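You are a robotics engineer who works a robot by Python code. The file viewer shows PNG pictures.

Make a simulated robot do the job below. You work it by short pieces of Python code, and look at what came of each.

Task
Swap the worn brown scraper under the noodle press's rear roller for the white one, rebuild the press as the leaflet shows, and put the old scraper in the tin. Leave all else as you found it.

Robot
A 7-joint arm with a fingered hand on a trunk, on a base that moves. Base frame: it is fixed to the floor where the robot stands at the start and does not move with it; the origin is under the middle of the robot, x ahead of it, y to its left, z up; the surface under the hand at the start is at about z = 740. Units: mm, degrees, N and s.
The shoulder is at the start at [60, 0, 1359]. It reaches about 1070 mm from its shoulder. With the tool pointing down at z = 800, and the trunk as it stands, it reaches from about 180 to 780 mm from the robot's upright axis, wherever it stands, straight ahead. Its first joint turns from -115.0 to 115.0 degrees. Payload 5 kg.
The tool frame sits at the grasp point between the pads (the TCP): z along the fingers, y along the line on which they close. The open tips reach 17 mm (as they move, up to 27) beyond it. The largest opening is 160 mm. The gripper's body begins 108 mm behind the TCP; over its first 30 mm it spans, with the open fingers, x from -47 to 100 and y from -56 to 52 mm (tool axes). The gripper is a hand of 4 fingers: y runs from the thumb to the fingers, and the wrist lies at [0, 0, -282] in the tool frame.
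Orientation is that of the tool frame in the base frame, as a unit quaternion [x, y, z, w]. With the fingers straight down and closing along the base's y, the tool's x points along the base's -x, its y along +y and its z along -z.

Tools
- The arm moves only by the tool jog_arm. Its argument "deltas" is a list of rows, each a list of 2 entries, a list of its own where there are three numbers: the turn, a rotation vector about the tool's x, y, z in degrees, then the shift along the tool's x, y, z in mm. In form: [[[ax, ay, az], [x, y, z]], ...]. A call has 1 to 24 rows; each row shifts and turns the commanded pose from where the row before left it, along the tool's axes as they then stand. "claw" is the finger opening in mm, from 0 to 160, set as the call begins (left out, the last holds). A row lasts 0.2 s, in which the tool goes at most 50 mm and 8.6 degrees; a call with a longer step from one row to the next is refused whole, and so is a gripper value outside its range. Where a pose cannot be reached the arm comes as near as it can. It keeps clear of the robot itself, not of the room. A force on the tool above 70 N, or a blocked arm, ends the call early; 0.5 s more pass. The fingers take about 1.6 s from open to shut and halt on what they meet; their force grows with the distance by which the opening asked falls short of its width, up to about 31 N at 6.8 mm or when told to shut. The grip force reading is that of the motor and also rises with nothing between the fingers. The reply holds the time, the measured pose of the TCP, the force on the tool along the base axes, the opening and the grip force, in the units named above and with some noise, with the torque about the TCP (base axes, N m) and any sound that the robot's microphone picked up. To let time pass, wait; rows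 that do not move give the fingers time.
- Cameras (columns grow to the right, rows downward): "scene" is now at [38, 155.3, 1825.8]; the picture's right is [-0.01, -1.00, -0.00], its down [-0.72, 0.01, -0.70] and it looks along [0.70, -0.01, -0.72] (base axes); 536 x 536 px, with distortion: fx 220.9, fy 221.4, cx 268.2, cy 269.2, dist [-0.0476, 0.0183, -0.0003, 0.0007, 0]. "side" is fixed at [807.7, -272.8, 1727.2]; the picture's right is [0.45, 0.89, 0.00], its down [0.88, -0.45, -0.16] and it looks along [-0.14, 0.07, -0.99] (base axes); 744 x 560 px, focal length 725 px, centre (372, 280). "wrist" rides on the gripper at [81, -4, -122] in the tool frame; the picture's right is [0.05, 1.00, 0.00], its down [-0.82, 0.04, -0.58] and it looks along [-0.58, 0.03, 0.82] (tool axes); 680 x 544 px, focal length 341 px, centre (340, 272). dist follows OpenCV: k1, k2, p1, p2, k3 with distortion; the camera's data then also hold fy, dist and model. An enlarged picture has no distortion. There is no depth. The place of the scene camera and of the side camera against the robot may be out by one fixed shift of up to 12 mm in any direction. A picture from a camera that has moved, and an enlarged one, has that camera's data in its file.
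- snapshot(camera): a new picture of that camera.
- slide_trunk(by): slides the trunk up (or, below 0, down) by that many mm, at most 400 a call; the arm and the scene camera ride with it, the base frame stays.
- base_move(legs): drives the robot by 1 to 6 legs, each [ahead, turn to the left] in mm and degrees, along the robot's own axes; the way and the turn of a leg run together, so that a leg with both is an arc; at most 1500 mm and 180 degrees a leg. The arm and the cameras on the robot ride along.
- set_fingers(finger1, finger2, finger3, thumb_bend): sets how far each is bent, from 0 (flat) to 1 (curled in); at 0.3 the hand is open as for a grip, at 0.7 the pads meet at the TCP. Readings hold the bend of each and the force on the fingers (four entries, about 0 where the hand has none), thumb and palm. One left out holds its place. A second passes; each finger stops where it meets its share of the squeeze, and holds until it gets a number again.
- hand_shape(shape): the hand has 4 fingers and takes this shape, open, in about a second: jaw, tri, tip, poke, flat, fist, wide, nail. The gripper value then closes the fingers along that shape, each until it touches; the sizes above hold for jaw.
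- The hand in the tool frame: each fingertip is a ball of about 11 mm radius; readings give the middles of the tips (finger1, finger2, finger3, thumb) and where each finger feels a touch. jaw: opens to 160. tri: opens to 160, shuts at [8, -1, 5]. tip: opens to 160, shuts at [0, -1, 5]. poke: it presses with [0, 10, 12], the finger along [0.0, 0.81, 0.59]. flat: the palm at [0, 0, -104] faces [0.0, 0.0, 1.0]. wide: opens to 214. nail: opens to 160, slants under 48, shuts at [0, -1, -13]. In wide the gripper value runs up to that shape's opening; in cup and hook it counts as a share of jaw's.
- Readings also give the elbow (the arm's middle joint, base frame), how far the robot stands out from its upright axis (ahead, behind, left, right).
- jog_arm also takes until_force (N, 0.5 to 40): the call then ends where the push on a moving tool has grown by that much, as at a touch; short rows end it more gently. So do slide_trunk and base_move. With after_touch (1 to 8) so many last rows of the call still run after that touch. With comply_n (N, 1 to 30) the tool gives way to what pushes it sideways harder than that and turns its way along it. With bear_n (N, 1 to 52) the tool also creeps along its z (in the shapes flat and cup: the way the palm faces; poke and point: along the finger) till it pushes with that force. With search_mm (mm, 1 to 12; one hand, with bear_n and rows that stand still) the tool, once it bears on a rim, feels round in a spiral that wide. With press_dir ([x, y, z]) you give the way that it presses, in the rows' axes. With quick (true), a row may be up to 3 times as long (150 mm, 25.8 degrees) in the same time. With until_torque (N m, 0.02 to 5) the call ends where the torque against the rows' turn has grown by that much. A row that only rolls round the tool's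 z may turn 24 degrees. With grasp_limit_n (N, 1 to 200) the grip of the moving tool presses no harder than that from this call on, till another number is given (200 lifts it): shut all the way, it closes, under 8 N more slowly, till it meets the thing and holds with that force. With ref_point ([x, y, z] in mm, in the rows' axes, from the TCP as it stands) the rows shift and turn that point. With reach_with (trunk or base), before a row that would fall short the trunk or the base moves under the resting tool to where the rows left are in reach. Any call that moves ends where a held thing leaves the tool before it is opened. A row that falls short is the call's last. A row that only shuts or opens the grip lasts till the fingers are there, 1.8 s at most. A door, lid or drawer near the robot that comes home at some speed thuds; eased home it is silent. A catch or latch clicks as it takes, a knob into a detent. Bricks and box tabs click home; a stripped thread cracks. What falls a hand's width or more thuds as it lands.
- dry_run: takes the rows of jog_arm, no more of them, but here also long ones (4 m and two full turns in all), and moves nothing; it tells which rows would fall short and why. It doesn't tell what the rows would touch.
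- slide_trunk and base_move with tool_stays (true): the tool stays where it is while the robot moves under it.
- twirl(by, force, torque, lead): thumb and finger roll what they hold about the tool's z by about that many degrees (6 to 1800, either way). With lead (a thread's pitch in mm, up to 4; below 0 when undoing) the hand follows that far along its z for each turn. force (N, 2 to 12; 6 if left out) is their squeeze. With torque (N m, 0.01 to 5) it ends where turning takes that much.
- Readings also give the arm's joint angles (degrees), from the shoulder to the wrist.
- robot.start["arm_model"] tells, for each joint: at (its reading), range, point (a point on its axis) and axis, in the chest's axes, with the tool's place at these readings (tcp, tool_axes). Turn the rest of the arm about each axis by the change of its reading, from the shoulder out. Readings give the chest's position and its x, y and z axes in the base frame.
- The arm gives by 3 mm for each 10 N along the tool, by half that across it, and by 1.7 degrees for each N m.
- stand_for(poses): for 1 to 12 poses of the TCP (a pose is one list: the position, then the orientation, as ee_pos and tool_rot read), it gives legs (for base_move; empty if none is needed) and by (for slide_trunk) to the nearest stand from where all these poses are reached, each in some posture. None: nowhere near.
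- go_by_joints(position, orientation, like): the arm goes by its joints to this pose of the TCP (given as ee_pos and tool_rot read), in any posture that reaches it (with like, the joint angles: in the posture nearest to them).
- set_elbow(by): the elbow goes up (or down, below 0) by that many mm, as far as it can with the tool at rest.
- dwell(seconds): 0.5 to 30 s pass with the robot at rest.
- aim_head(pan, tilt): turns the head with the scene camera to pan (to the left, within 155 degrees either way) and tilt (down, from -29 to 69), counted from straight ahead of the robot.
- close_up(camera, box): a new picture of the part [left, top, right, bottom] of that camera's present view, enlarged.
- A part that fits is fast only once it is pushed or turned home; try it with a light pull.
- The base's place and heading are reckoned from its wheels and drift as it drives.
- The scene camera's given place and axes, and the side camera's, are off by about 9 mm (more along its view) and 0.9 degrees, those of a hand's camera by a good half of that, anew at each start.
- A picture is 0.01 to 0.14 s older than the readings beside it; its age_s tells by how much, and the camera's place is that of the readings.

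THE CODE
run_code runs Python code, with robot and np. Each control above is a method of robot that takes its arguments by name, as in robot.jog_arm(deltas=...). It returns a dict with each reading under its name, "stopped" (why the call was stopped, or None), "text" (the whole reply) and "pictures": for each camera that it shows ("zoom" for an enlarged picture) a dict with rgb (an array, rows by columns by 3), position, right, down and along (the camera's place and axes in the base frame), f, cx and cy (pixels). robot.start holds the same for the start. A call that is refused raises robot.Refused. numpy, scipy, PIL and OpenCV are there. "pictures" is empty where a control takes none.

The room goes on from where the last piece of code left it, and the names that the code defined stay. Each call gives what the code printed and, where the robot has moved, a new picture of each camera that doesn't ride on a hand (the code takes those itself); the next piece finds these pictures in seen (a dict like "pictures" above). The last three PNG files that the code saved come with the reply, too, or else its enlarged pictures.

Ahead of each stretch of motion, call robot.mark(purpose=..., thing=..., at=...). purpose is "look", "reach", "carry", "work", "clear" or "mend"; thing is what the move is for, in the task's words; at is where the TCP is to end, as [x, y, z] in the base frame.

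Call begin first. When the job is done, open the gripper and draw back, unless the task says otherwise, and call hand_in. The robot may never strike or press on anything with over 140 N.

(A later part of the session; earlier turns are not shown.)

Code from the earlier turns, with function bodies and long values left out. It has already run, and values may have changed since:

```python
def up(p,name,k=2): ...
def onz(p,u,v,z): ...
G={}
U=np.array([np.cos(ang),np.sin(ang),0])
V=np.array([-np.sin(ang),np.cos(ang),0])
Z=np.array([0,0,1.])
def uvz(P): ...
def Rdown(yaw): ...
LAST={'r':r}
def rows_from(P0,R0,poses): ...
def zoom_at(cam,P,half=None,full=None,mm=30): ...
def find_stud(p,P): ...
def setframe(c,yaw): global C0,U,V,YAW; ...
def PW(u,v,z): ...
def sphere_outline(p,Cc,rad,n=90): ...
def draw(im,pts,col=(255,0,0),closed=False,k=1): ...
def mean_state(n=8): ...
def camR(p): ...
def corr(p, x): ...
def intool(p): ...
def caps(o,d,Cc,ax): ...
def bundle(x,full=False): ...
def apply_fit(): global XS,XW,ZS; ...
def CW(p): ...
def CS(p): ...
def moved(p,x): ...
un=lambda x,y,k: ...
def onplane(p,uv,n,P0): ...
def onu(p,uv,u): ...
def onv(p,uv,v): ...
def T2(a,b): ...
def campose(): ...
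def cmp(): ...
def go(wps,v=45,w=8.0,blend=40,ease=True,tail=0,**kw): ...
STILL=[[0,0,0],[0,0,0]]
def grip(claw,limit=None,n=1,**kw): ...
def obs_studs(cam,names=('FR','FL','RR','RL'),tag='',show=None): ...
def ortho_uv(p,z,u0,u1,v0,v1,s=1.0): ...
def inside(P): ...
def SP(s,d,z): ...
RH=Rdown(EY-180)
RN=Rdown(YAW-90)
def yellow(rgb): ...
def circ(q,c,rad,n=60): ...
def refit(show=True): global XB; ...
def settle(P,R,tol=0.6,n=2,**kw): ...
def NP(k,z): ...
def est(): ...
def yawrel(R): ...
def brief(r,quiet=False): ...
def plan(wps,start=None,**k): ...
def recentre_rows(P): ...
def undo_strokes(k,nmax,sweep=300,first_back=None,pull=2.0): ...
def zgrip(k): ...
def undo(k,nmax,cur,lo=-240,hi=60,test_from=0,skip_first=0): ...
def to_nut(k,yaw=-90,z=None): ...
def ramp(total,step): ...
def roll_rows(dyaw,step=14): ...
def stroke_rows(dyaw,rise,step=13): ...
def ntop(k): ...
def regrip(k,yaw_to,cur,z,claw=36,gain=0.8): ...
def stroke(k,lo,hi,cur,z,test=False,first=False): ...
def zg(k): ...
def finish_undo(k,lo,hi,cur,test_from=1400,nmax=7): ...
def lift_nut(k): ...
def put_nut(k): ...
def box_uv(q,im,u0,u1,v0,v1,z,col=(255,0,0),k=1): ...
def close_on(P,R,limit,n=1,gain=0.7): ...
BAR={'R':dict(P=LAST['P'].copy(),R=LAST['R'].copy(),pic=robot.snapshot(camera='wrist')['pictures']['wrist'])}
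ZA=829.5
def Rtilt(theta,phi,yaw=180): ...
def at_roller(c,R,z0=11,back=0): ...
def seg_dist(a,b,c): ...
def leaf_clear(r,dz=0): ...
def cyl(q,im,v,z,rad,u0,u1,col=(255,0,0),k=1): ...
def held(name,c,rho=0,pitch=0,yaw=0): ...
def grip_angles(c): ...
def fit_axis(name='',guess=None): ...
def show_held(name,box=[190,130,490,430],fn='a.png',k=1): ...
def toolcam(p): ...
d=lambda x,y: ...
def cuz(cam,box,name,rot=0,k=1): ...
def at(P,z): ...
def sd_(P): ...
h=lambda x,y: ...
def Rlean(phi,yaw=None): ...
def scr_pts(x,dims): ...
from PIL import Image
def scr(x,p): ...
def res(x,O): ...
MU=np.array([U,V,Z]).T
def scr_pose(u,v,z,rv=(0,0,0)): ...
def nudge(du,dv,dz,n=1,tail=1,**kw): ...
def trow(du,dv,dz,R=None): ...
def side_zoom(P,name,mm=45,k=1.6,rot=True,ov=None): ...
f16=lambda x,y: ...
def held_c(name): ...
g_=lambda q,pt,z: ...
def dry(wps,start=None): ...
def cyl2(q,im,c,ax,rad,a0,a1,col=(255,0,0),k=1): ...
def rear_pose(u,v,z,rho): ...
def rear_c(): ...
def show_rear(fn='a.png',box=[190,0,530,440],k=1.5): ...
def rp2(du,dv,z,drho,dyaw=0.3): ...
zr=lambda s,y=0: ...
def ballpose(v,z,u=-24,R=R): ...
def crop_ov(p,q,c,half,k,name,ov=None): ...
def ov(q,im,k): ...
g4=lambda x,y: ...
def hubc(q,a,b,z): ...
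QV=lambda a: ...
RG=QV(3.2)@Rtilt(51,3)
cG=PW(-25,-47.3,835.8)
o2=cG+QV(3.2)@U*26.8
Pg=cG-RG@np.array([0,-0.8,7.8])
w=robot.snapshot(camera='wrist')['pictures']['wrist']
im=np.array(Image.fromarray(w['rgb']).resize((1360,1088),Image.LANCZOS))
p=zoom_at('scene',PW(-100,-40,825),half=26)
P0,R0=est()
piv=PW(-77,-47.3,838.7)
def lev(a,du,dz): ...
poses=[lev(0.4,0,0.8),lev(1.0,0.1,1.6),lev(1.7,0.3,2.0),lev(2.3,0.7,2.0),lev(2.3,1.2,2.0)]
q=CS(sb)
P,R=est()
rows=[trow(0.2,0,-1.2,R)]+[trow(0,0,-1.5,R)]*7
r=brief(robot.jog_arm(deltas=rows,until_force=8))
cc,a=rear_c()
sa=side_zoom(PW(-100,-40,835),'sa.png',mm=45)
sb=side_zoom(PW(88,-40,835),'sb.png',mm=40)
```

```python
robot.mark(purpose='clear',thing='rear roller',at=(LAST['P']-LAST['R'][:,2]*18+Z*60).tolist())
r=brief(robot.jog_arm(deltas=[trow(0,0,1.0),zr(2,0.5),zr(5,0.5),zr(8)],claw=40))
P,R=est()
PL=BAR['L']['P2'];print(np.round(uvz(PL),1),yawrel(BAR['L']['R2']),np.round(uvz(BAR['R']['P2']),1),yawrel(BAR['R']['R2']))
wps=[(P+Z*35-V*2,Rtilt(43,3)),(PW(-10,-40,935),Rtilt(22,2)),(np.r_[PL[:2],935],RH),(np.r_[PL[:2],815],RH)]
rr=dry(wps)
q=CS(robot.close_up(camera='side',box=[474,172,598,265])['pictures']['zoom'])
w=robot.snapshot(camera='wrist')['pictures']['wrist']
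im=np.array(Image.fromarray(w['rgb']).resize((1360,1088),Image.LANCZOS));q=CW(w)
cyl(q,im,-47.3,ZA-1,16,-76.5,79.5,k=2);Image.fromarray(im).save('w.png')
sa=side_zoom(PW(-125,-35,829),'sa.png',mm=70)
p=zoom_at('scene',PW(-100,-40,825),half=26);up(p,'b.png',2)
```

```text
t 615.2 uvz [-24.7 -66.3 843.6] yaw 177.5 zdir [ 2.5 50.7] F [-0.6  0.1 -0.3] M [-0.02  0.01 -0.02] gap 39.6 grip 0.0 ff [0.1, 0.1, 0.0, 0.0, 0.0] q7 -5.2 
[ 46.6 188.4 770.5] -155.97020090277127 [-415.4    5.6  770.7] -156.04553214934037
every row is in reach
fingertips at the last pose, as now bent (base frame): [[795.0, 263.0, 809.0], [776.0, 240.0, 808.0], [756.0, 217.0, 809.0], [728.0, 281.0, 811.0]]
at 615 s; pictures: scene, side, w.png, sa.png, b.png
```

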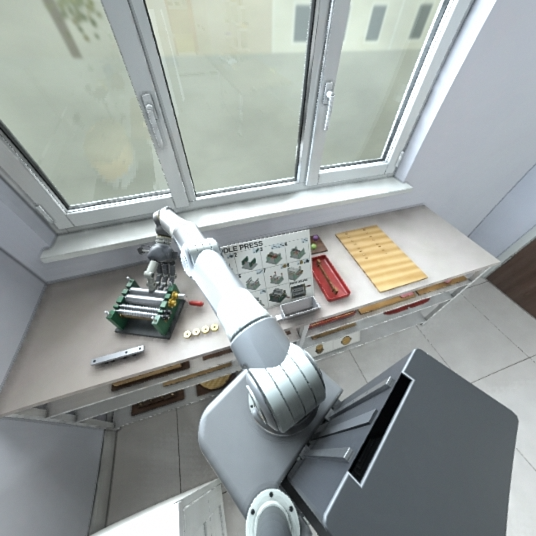

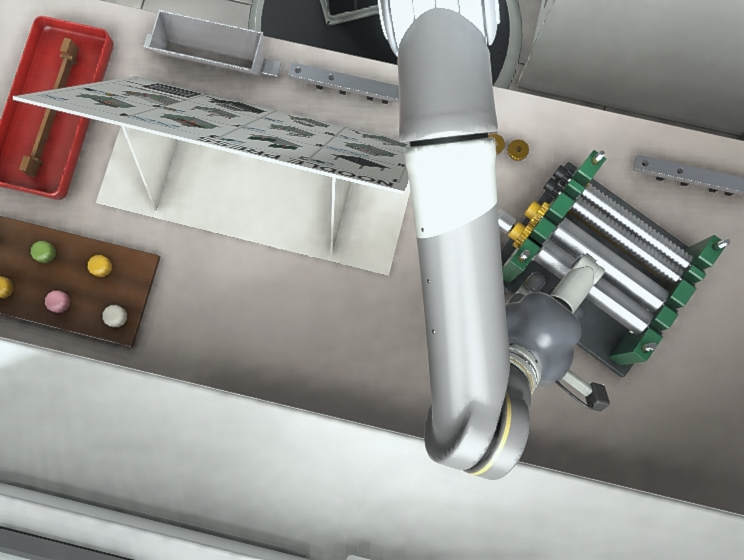

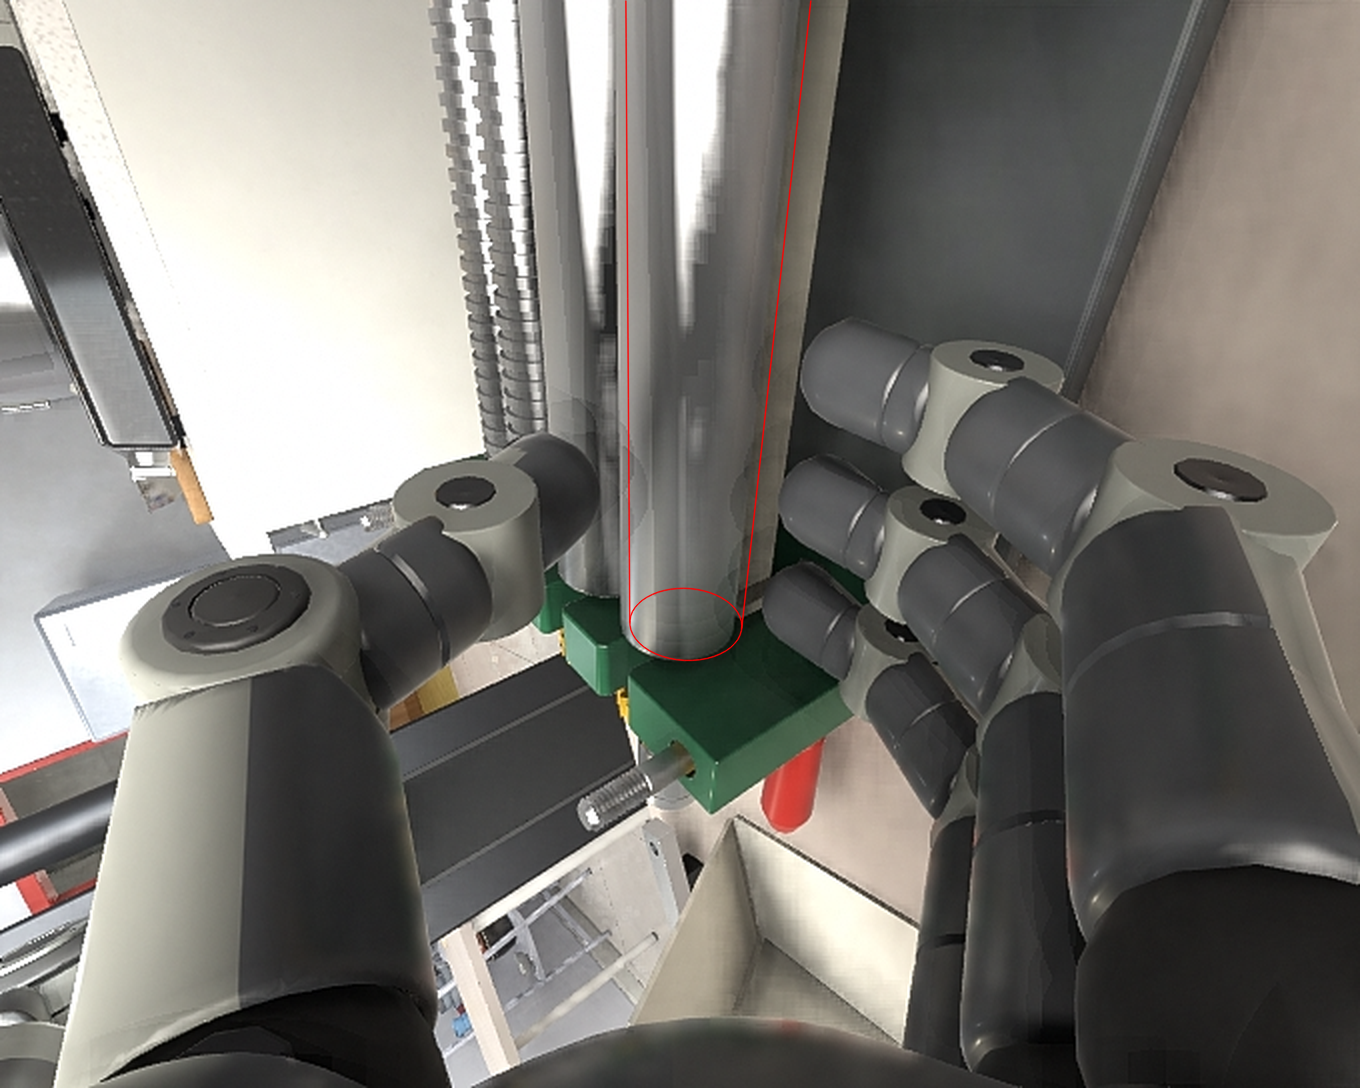

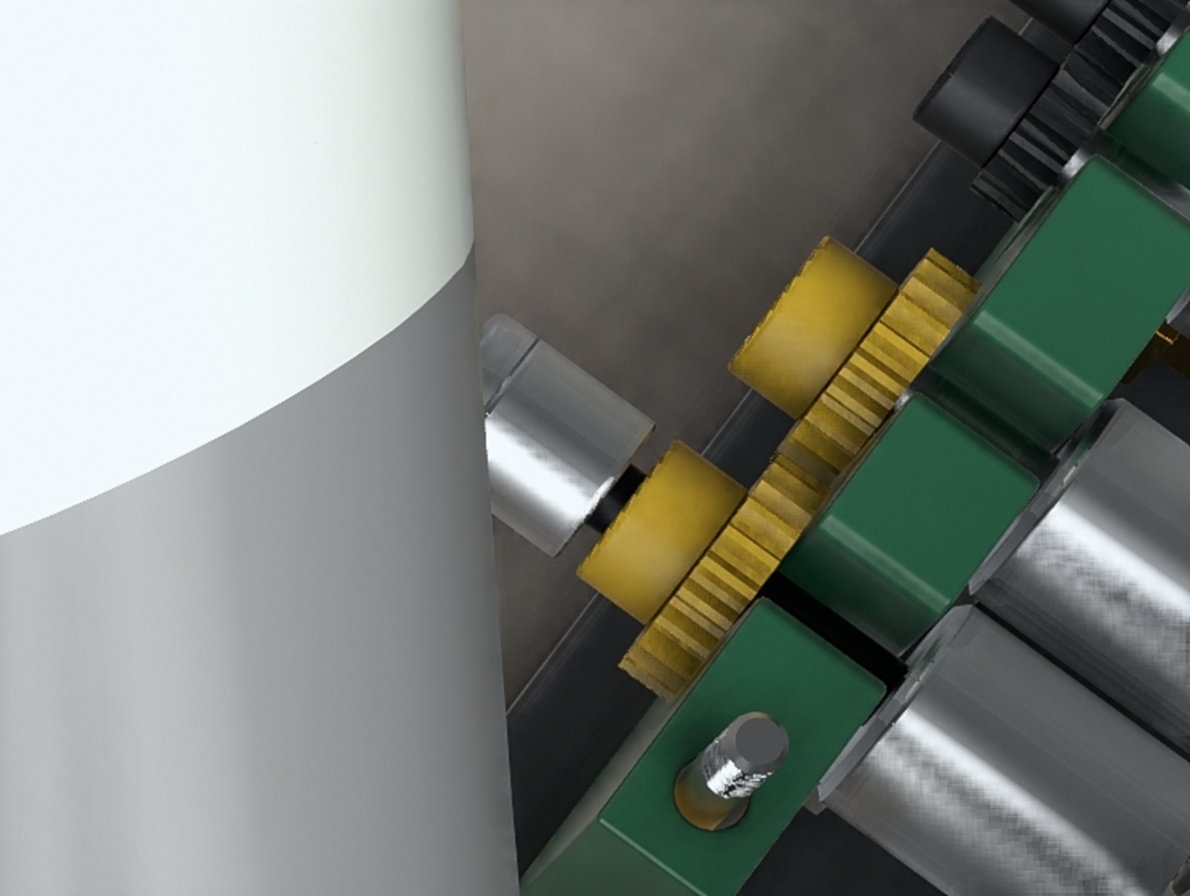

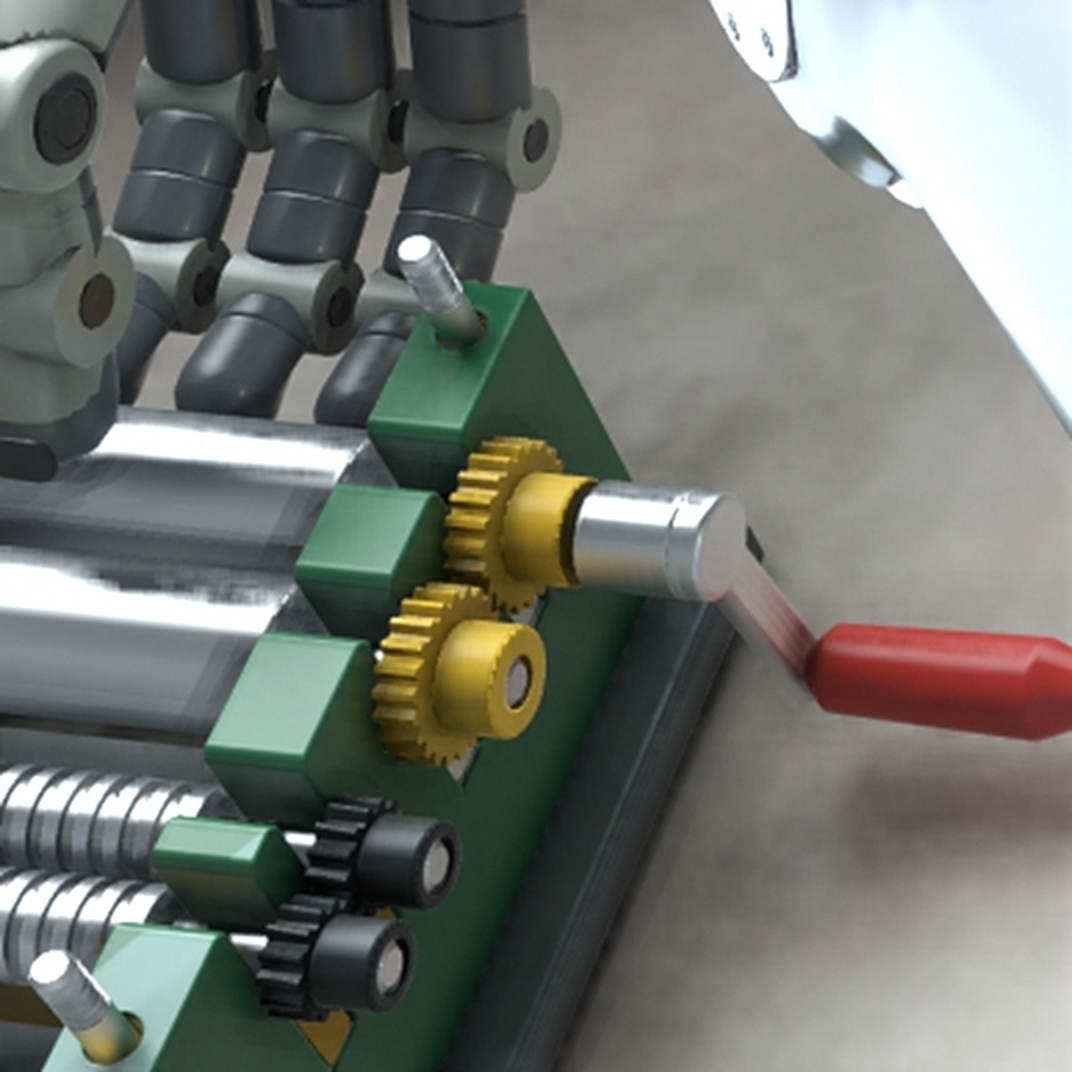

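```python
q=CS(sa);print('hub',hubc(q,(577,573),(679,441),829.5))
robot.mark(purpose='reach',thing='left bar',at=PL.tolist())
wps=[(P+Z*35-V*2,Rtilt(44,3)),(PW(-10,-40,935),Rtilt(22,2)),(PW(38,160,925),RH),(np.r_[PL[:2],860],RH),(np.r_[PL[:2],803],RH)]
r=go(wps,v=42,w=7,blend=22,claw=36,tail=1)
w=robot.snapshot(camera='wrist')['pictures']['wrist'];up(w,'w.png');up(BAR['L']['down'],'a.png');up(BAR['L']['above'],'b.png')
```

```text
hub (array([-119.77,  -47.75,  829.5 ]), 21.6)
t 618.6 uvz [ 46.9 190.  802. ] yaw -155.8 zdir [0.  0.4] F [-0.5  0.2  1. ] M [-0.   -0.01 -0.01] gap 36.7 grip 0.1 ff [0.0, 0.1, 0.0, 0.0, 0.0] q7 50.4
at 619 s; pictures: scene, side, w.png, a.png, b.png
```

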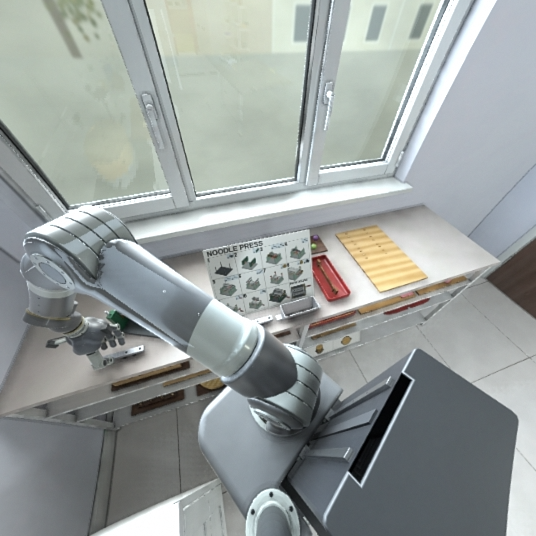

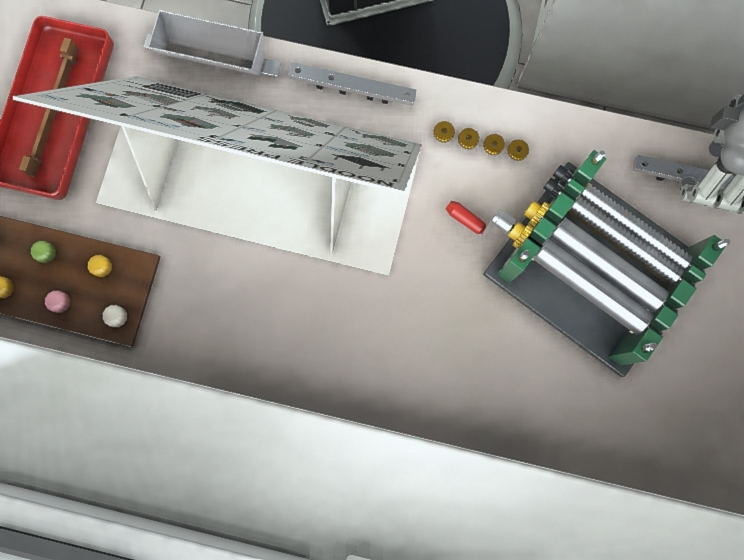

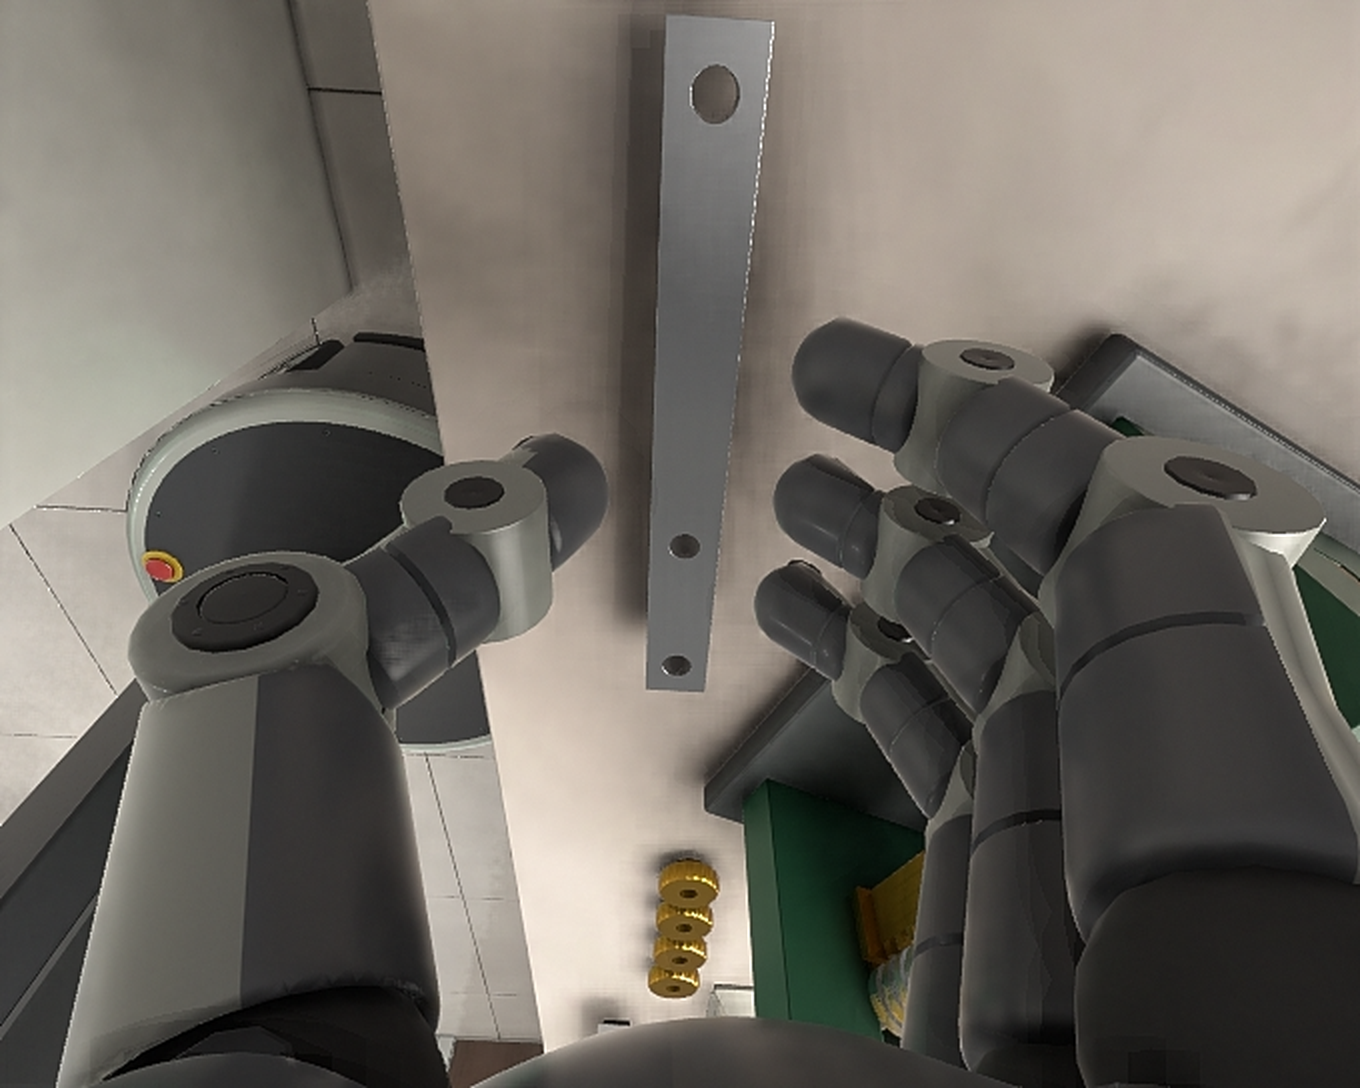

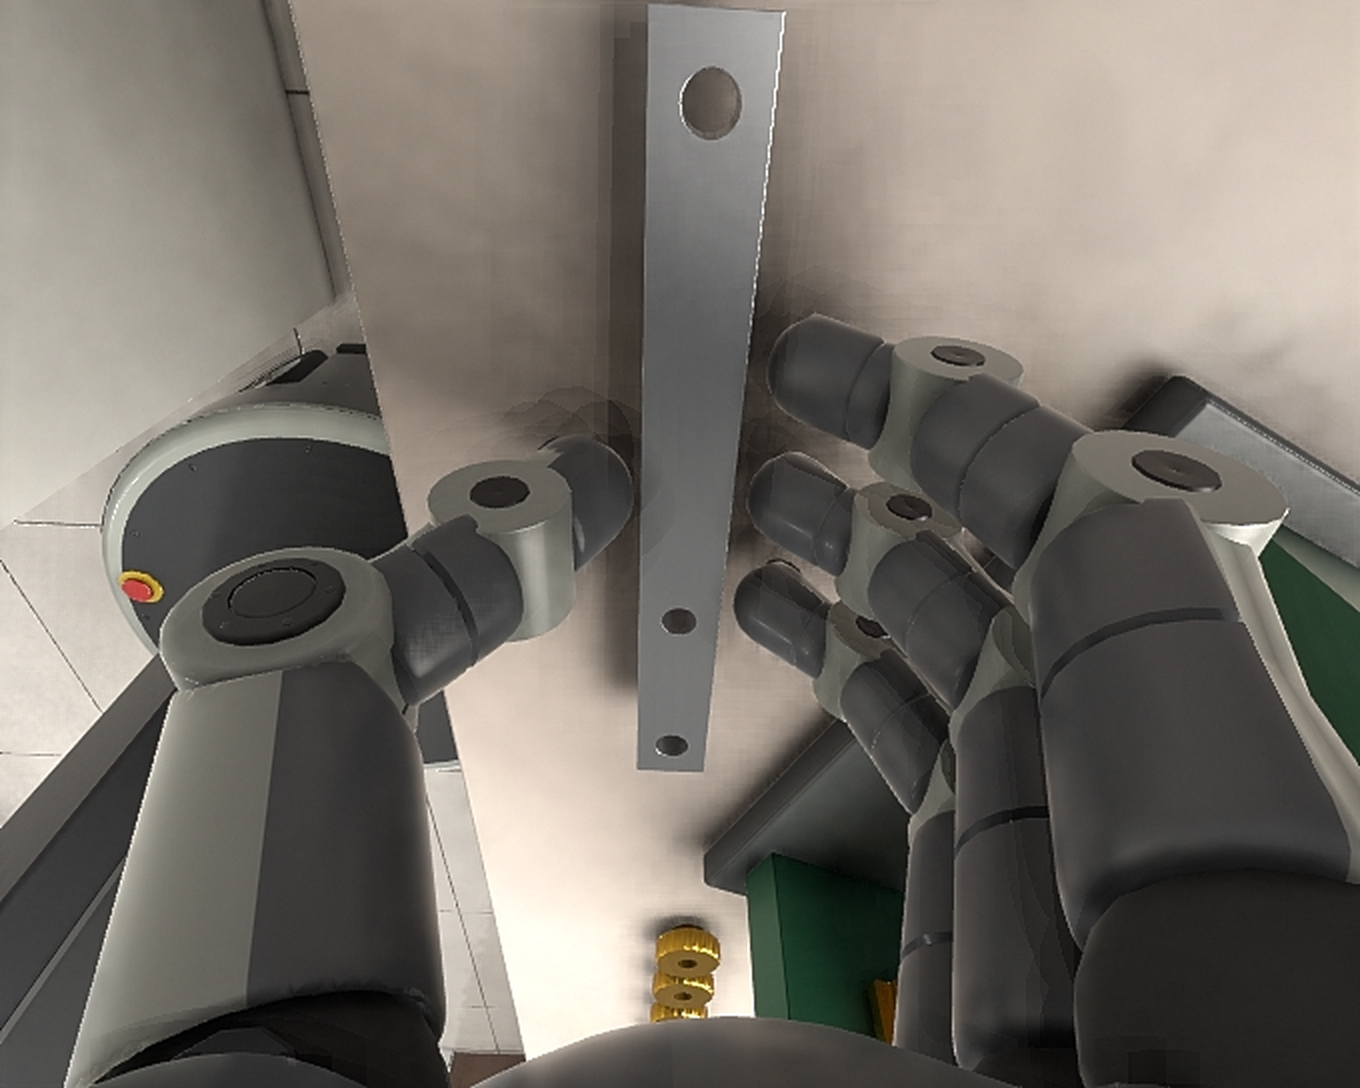

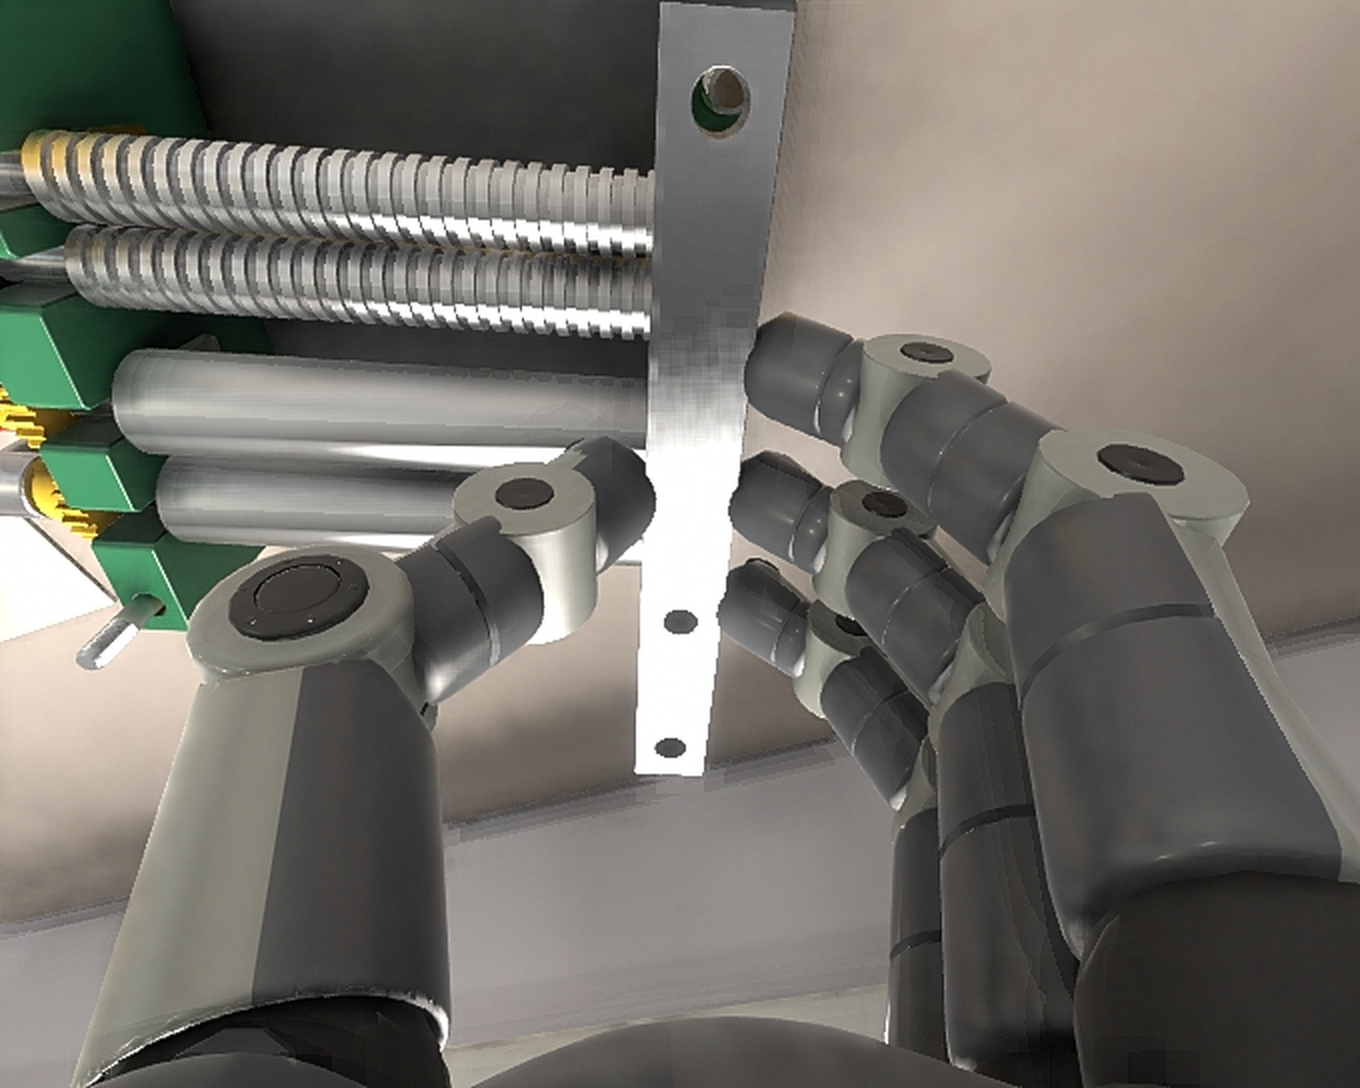

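```python
r=go([(PL+Z*0.3,RH)],v=11,until_force=5)
r=close_on(PL,RH,18,n=3)
def holes(p,name):
    im=np.array(Image.fromarray(p['rgb']).resize((1360,1088),Image.LANCZOS));Image.fromarray(im).save(name)
h1=cuz('wrist',[310,0,410,80],'a.png',k=1.5);h2=cuz('wrist',[290,300,400,388],'b.png',k=1.5)
```

```text
t 620.2 uvz [ 46.2 186.5 773.1] yaw -155.8 zdir [-0. -0.] F [ 0.6 -0.4 -0.3] M [ 0.04  0.   -0.02] gap 36.7 grip 0.1 ff [0.1, 0.0, 0.0, 0.0, 0.0] q7 51.8 
t 621.5 uvz [ 45.9 188.1 770.9] yaw -155.7 zdir [ 0. -0.] F [0.4 0.2 0.1] M [ 0.03  0.03 -0.03] gap 17.5 grip 12.2 ff [0.7, 0.3, 0.1, 0.0, 1.0] q7 52.0 
   touch [[76.2, 192.8, 764.8], None, None, [41.9, 199.3, 766.9]]
at 621 s; pictures: scene, side, a.png, b.png
```

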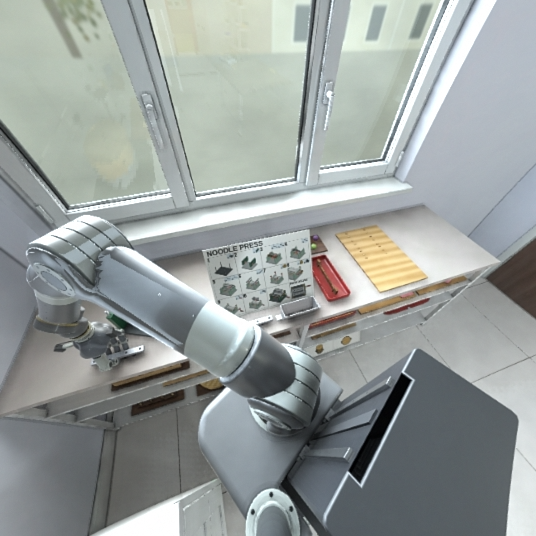

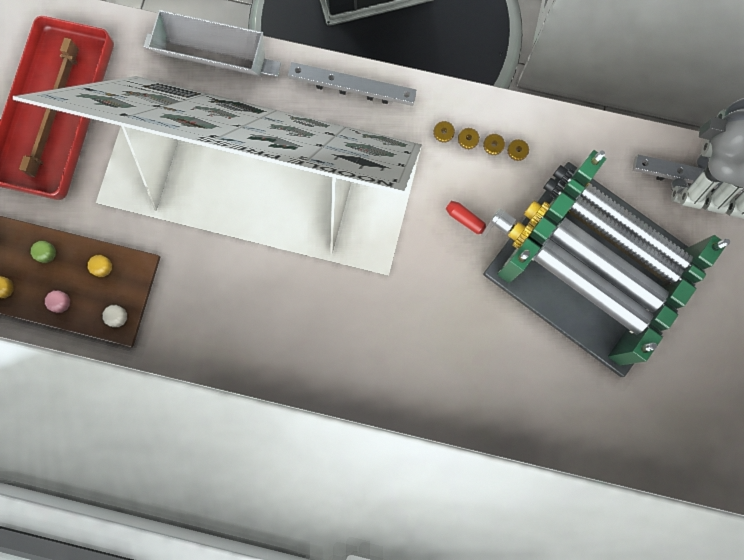

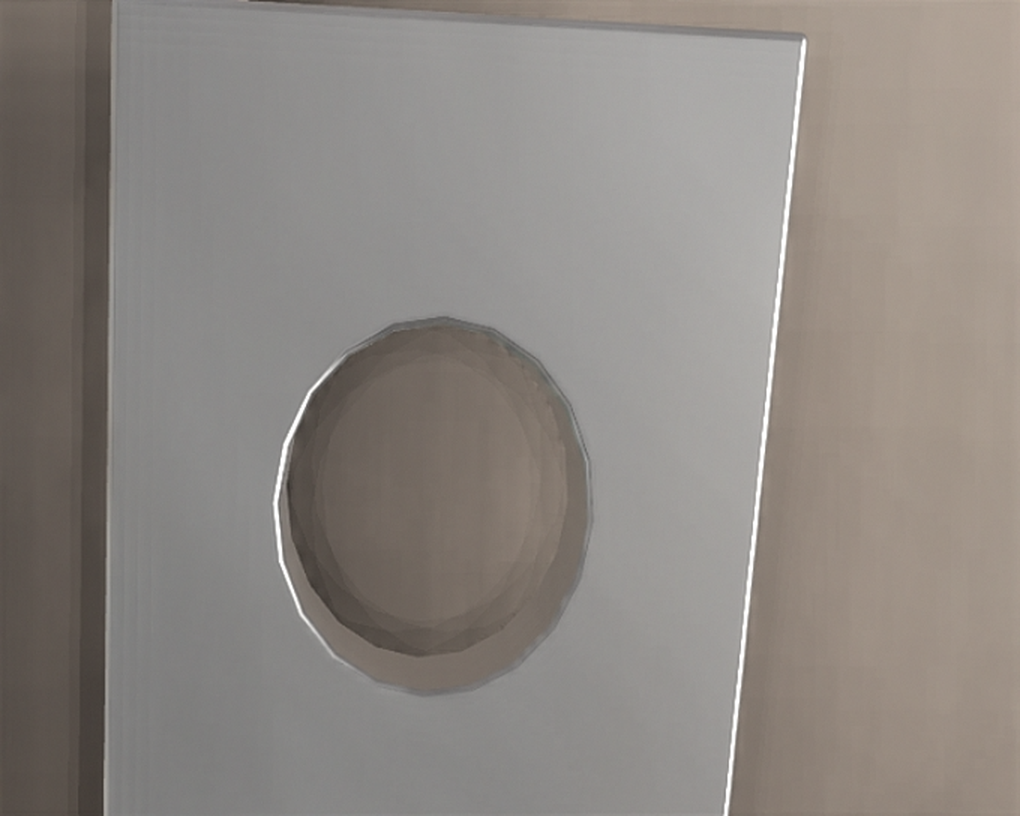

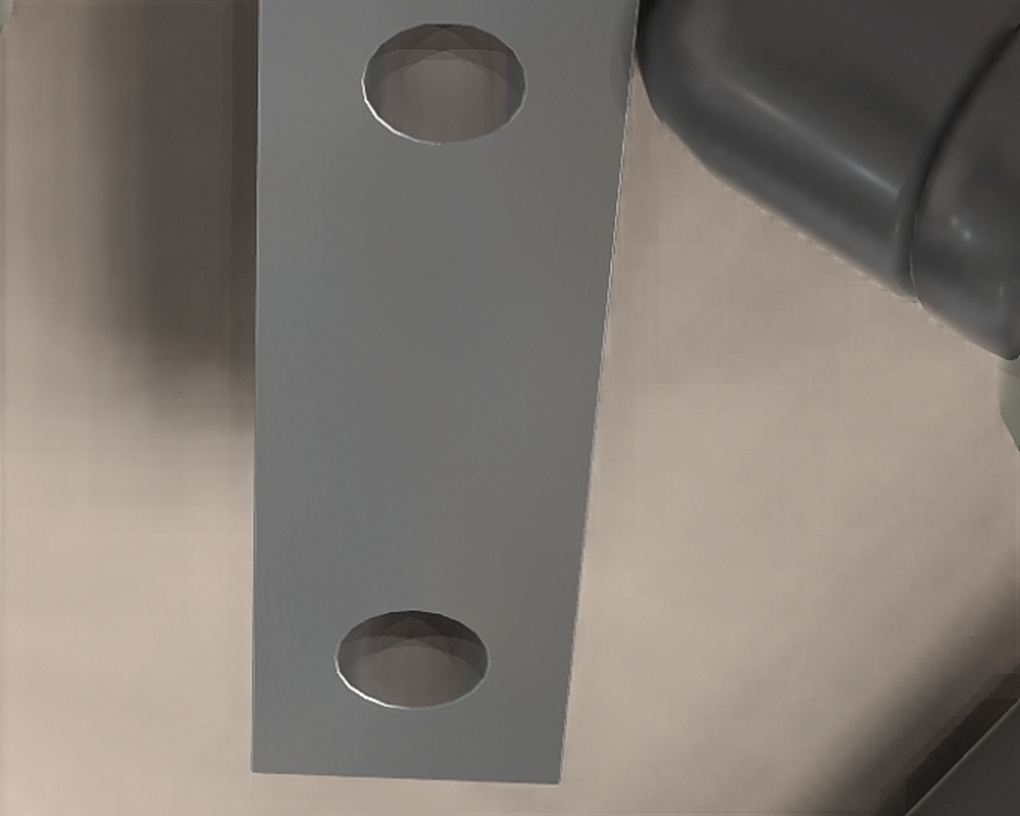

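```python
r=grip(0,n=1)
assert 12<r['finger_gap']<20
P0,R0=est()
robot.mark(purpose='carry',thing='left bar',at=PW(90,4,866).tolist())
r=go([(P0+Z*40,R0),(np.r_[P0[:2],905]+U*15,Rdown(YAW-145)),(PW(92,60,935),Rdown(YAW-100)),(PW(90,4,928),RN),(PW(90,4,903),RN)],v=32,w=6,blend=20,tail=2)
h1=cuz('wrist',[310,0,410,80],'a.png',k=1.5);h2=cuz('wrist',[270,295,400,399],'b.png',k=1.5)
sb=side_zoom(PW(90,-70,885),'sb.png',mm=40)
```

```text
t 621.9 uvz [ 45.8 188.4 770.6] yaw -155.7 zdir [-0. -0.] F [0.  0.  0.3] M [-0.01  0.    0.  ] gap 15.4 grip 18.0 ff [4.7, 6.5, 4.8, 0.0, 16.0] q7 52.0 
t 625.6 uvz [ 90.    3.6 903.3] yaw -90.0 zdir [-0.1 -0.3] F [ 0.  -0.2 -1.7] M [0.01 0.03 0.02] gap 15.4 grip 17.6 ff [5.1, 6.2, 5.6, 0.0, 16.8] q7 -35.9
at 626 s; pictures: scene, side, a.png, b.png, sb.png
```

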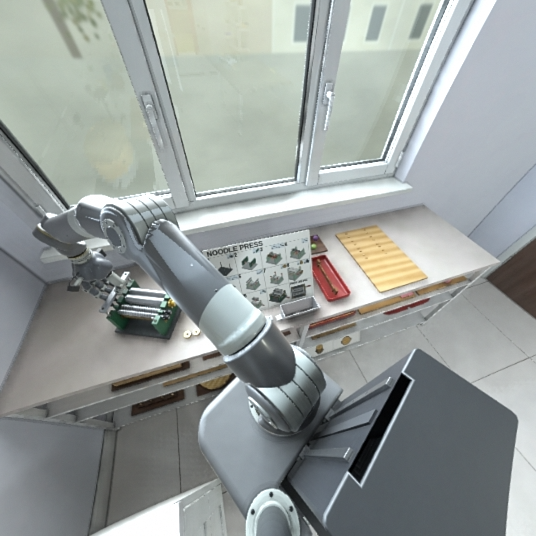

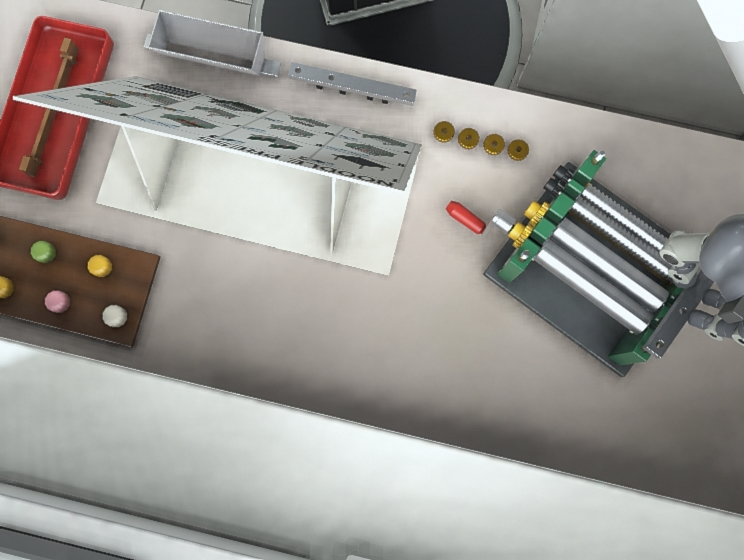

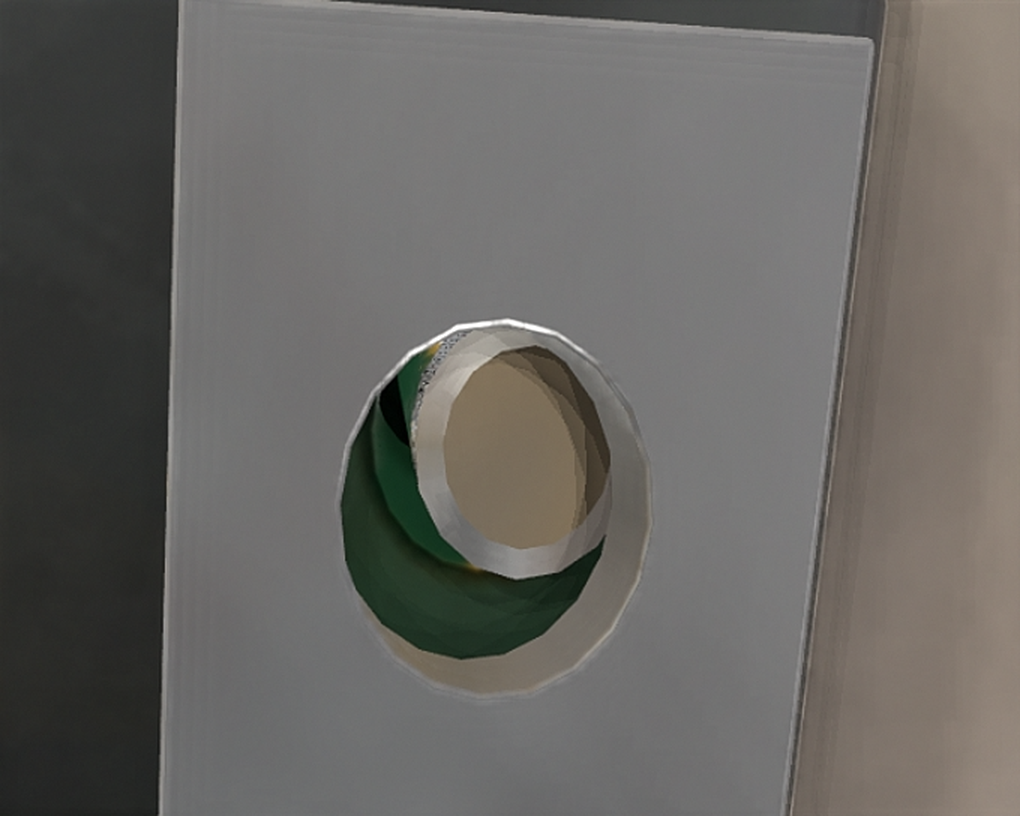

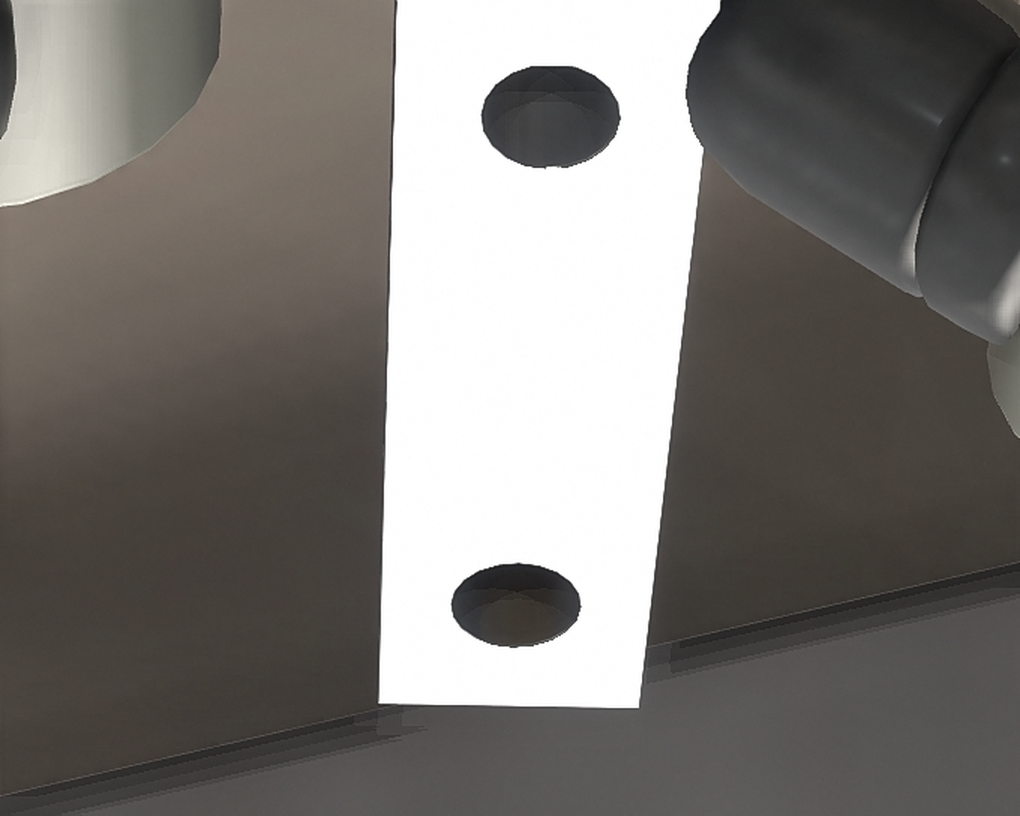

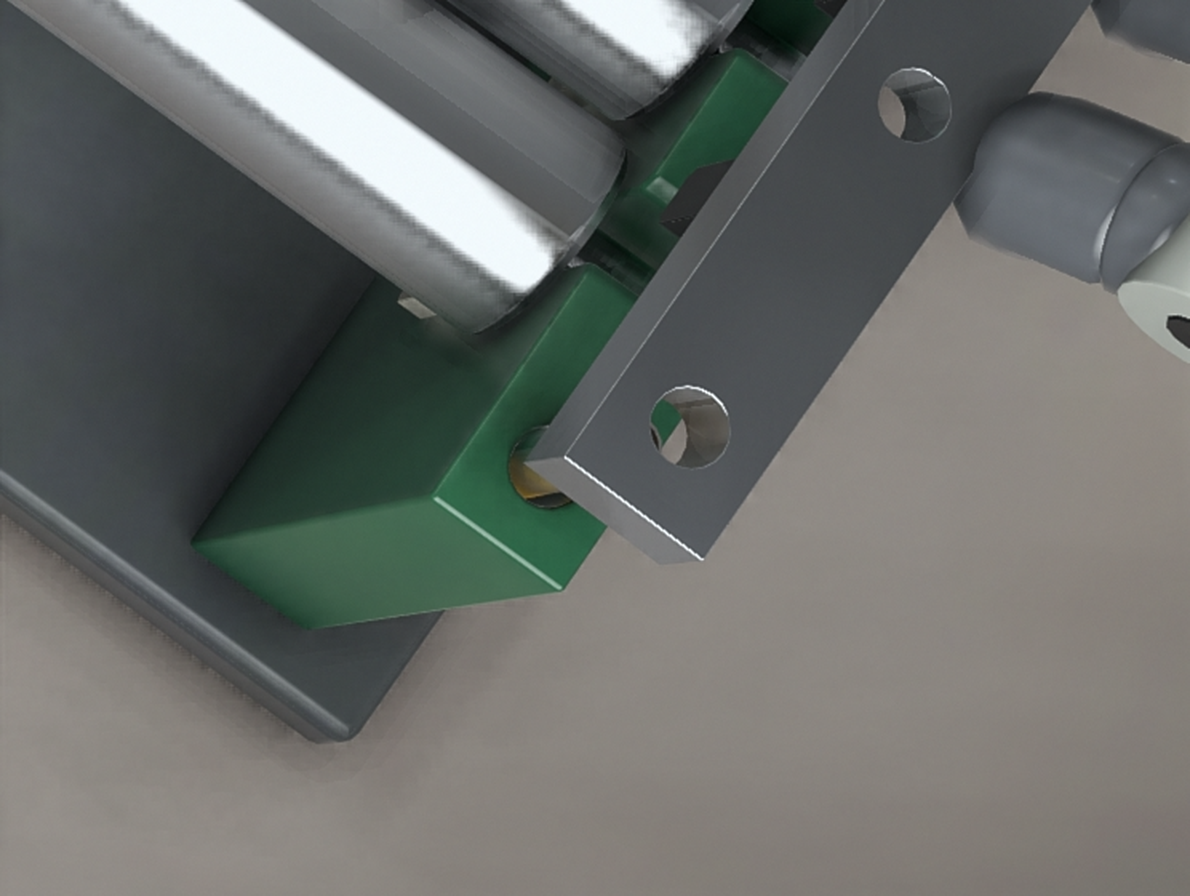

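```python
f15=lambda x,y:((x+0.5)/1.5-0.5,(y+0.5)/1.5-0.5)
P,R=est();zb_=P[2]-3.2
def barcheck(h1,h2,hole,stud,rhole):
    P,R=est();zb_=P[2]-3.2
    A=uvz(onz(CW(h1),*f15(*hole),zb_));S=uvz(onz(CW(h1),*f15(*stud),879.5));B=uvz(onz(CW(h2),*f15(*rhole),zb_))
    print('front hole',np.round(A,2),'stud',np.round(S,2),'rear hole',np.round(B,2),'len',np.linalg.norm(A-B));return A,S,B
A,S,B=barcheck(h1,h2,(494,508),(527,447),(516,605))
print('side rear hole',np.round(uvz(onz(CS(sb),*f16(690,427),zb_+0.5)),2))
q=CS(zoom_at('side',PW(88,-40,835),mm=40));print('side stud',np.round(uvz(onz(q,*f16(660,609),879.5)),2))
print({k:np.round(uvz(v),1) for k,v in G.items()})
w=robot.snapshot(camera='wrist')['pictures']['wrist'];p=zoom_at('wrist',PW(-90,-78,875),half=57);up(p,'a.png',2);pRR=p
```

```text
front hole [ 87.78  77.89 900.13] stud [ 89.57  78.77 879.5 ] rear hole [ 87.5  -79.43 900.13] len 157.32891200328874
side rear hole [ 89.   -78.24 900.63]
side stud [ 90.16 -78.09 879.5 ]
{'FR': array([-90. ,  78. , 877.9]), 'FL': array([ 90. ,  78. , 877.9]), 'RR': array([-90. , -78. , 877.9]), 'RL': array([ 90. , -78. , 877.9]), 'hFL': array([ 79.4,  17.2, 900.7]), 'hFR': array([-68.3,  11.9, 901.7]), 'hRR': array([-68.5, -44.6, 902.4]), 'hRL': array([ 82. , -39.4, 898.5]), 'bRR': array([-107.3,  -86.1,  745.4]), 'bFR': array([-111.6,  114.9,  744.2]), 'tabR_f': array([-94.5,  -5.3, 858.7]), 'tabR_r': array([-93.7, -26.5, 857.9]), 'handle': array([-205.8,  -36.1,  764.1]), 'sideRRbot': array([-93.6, -77.8, 752.6])}
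at 626 s; pictures: a.png
```

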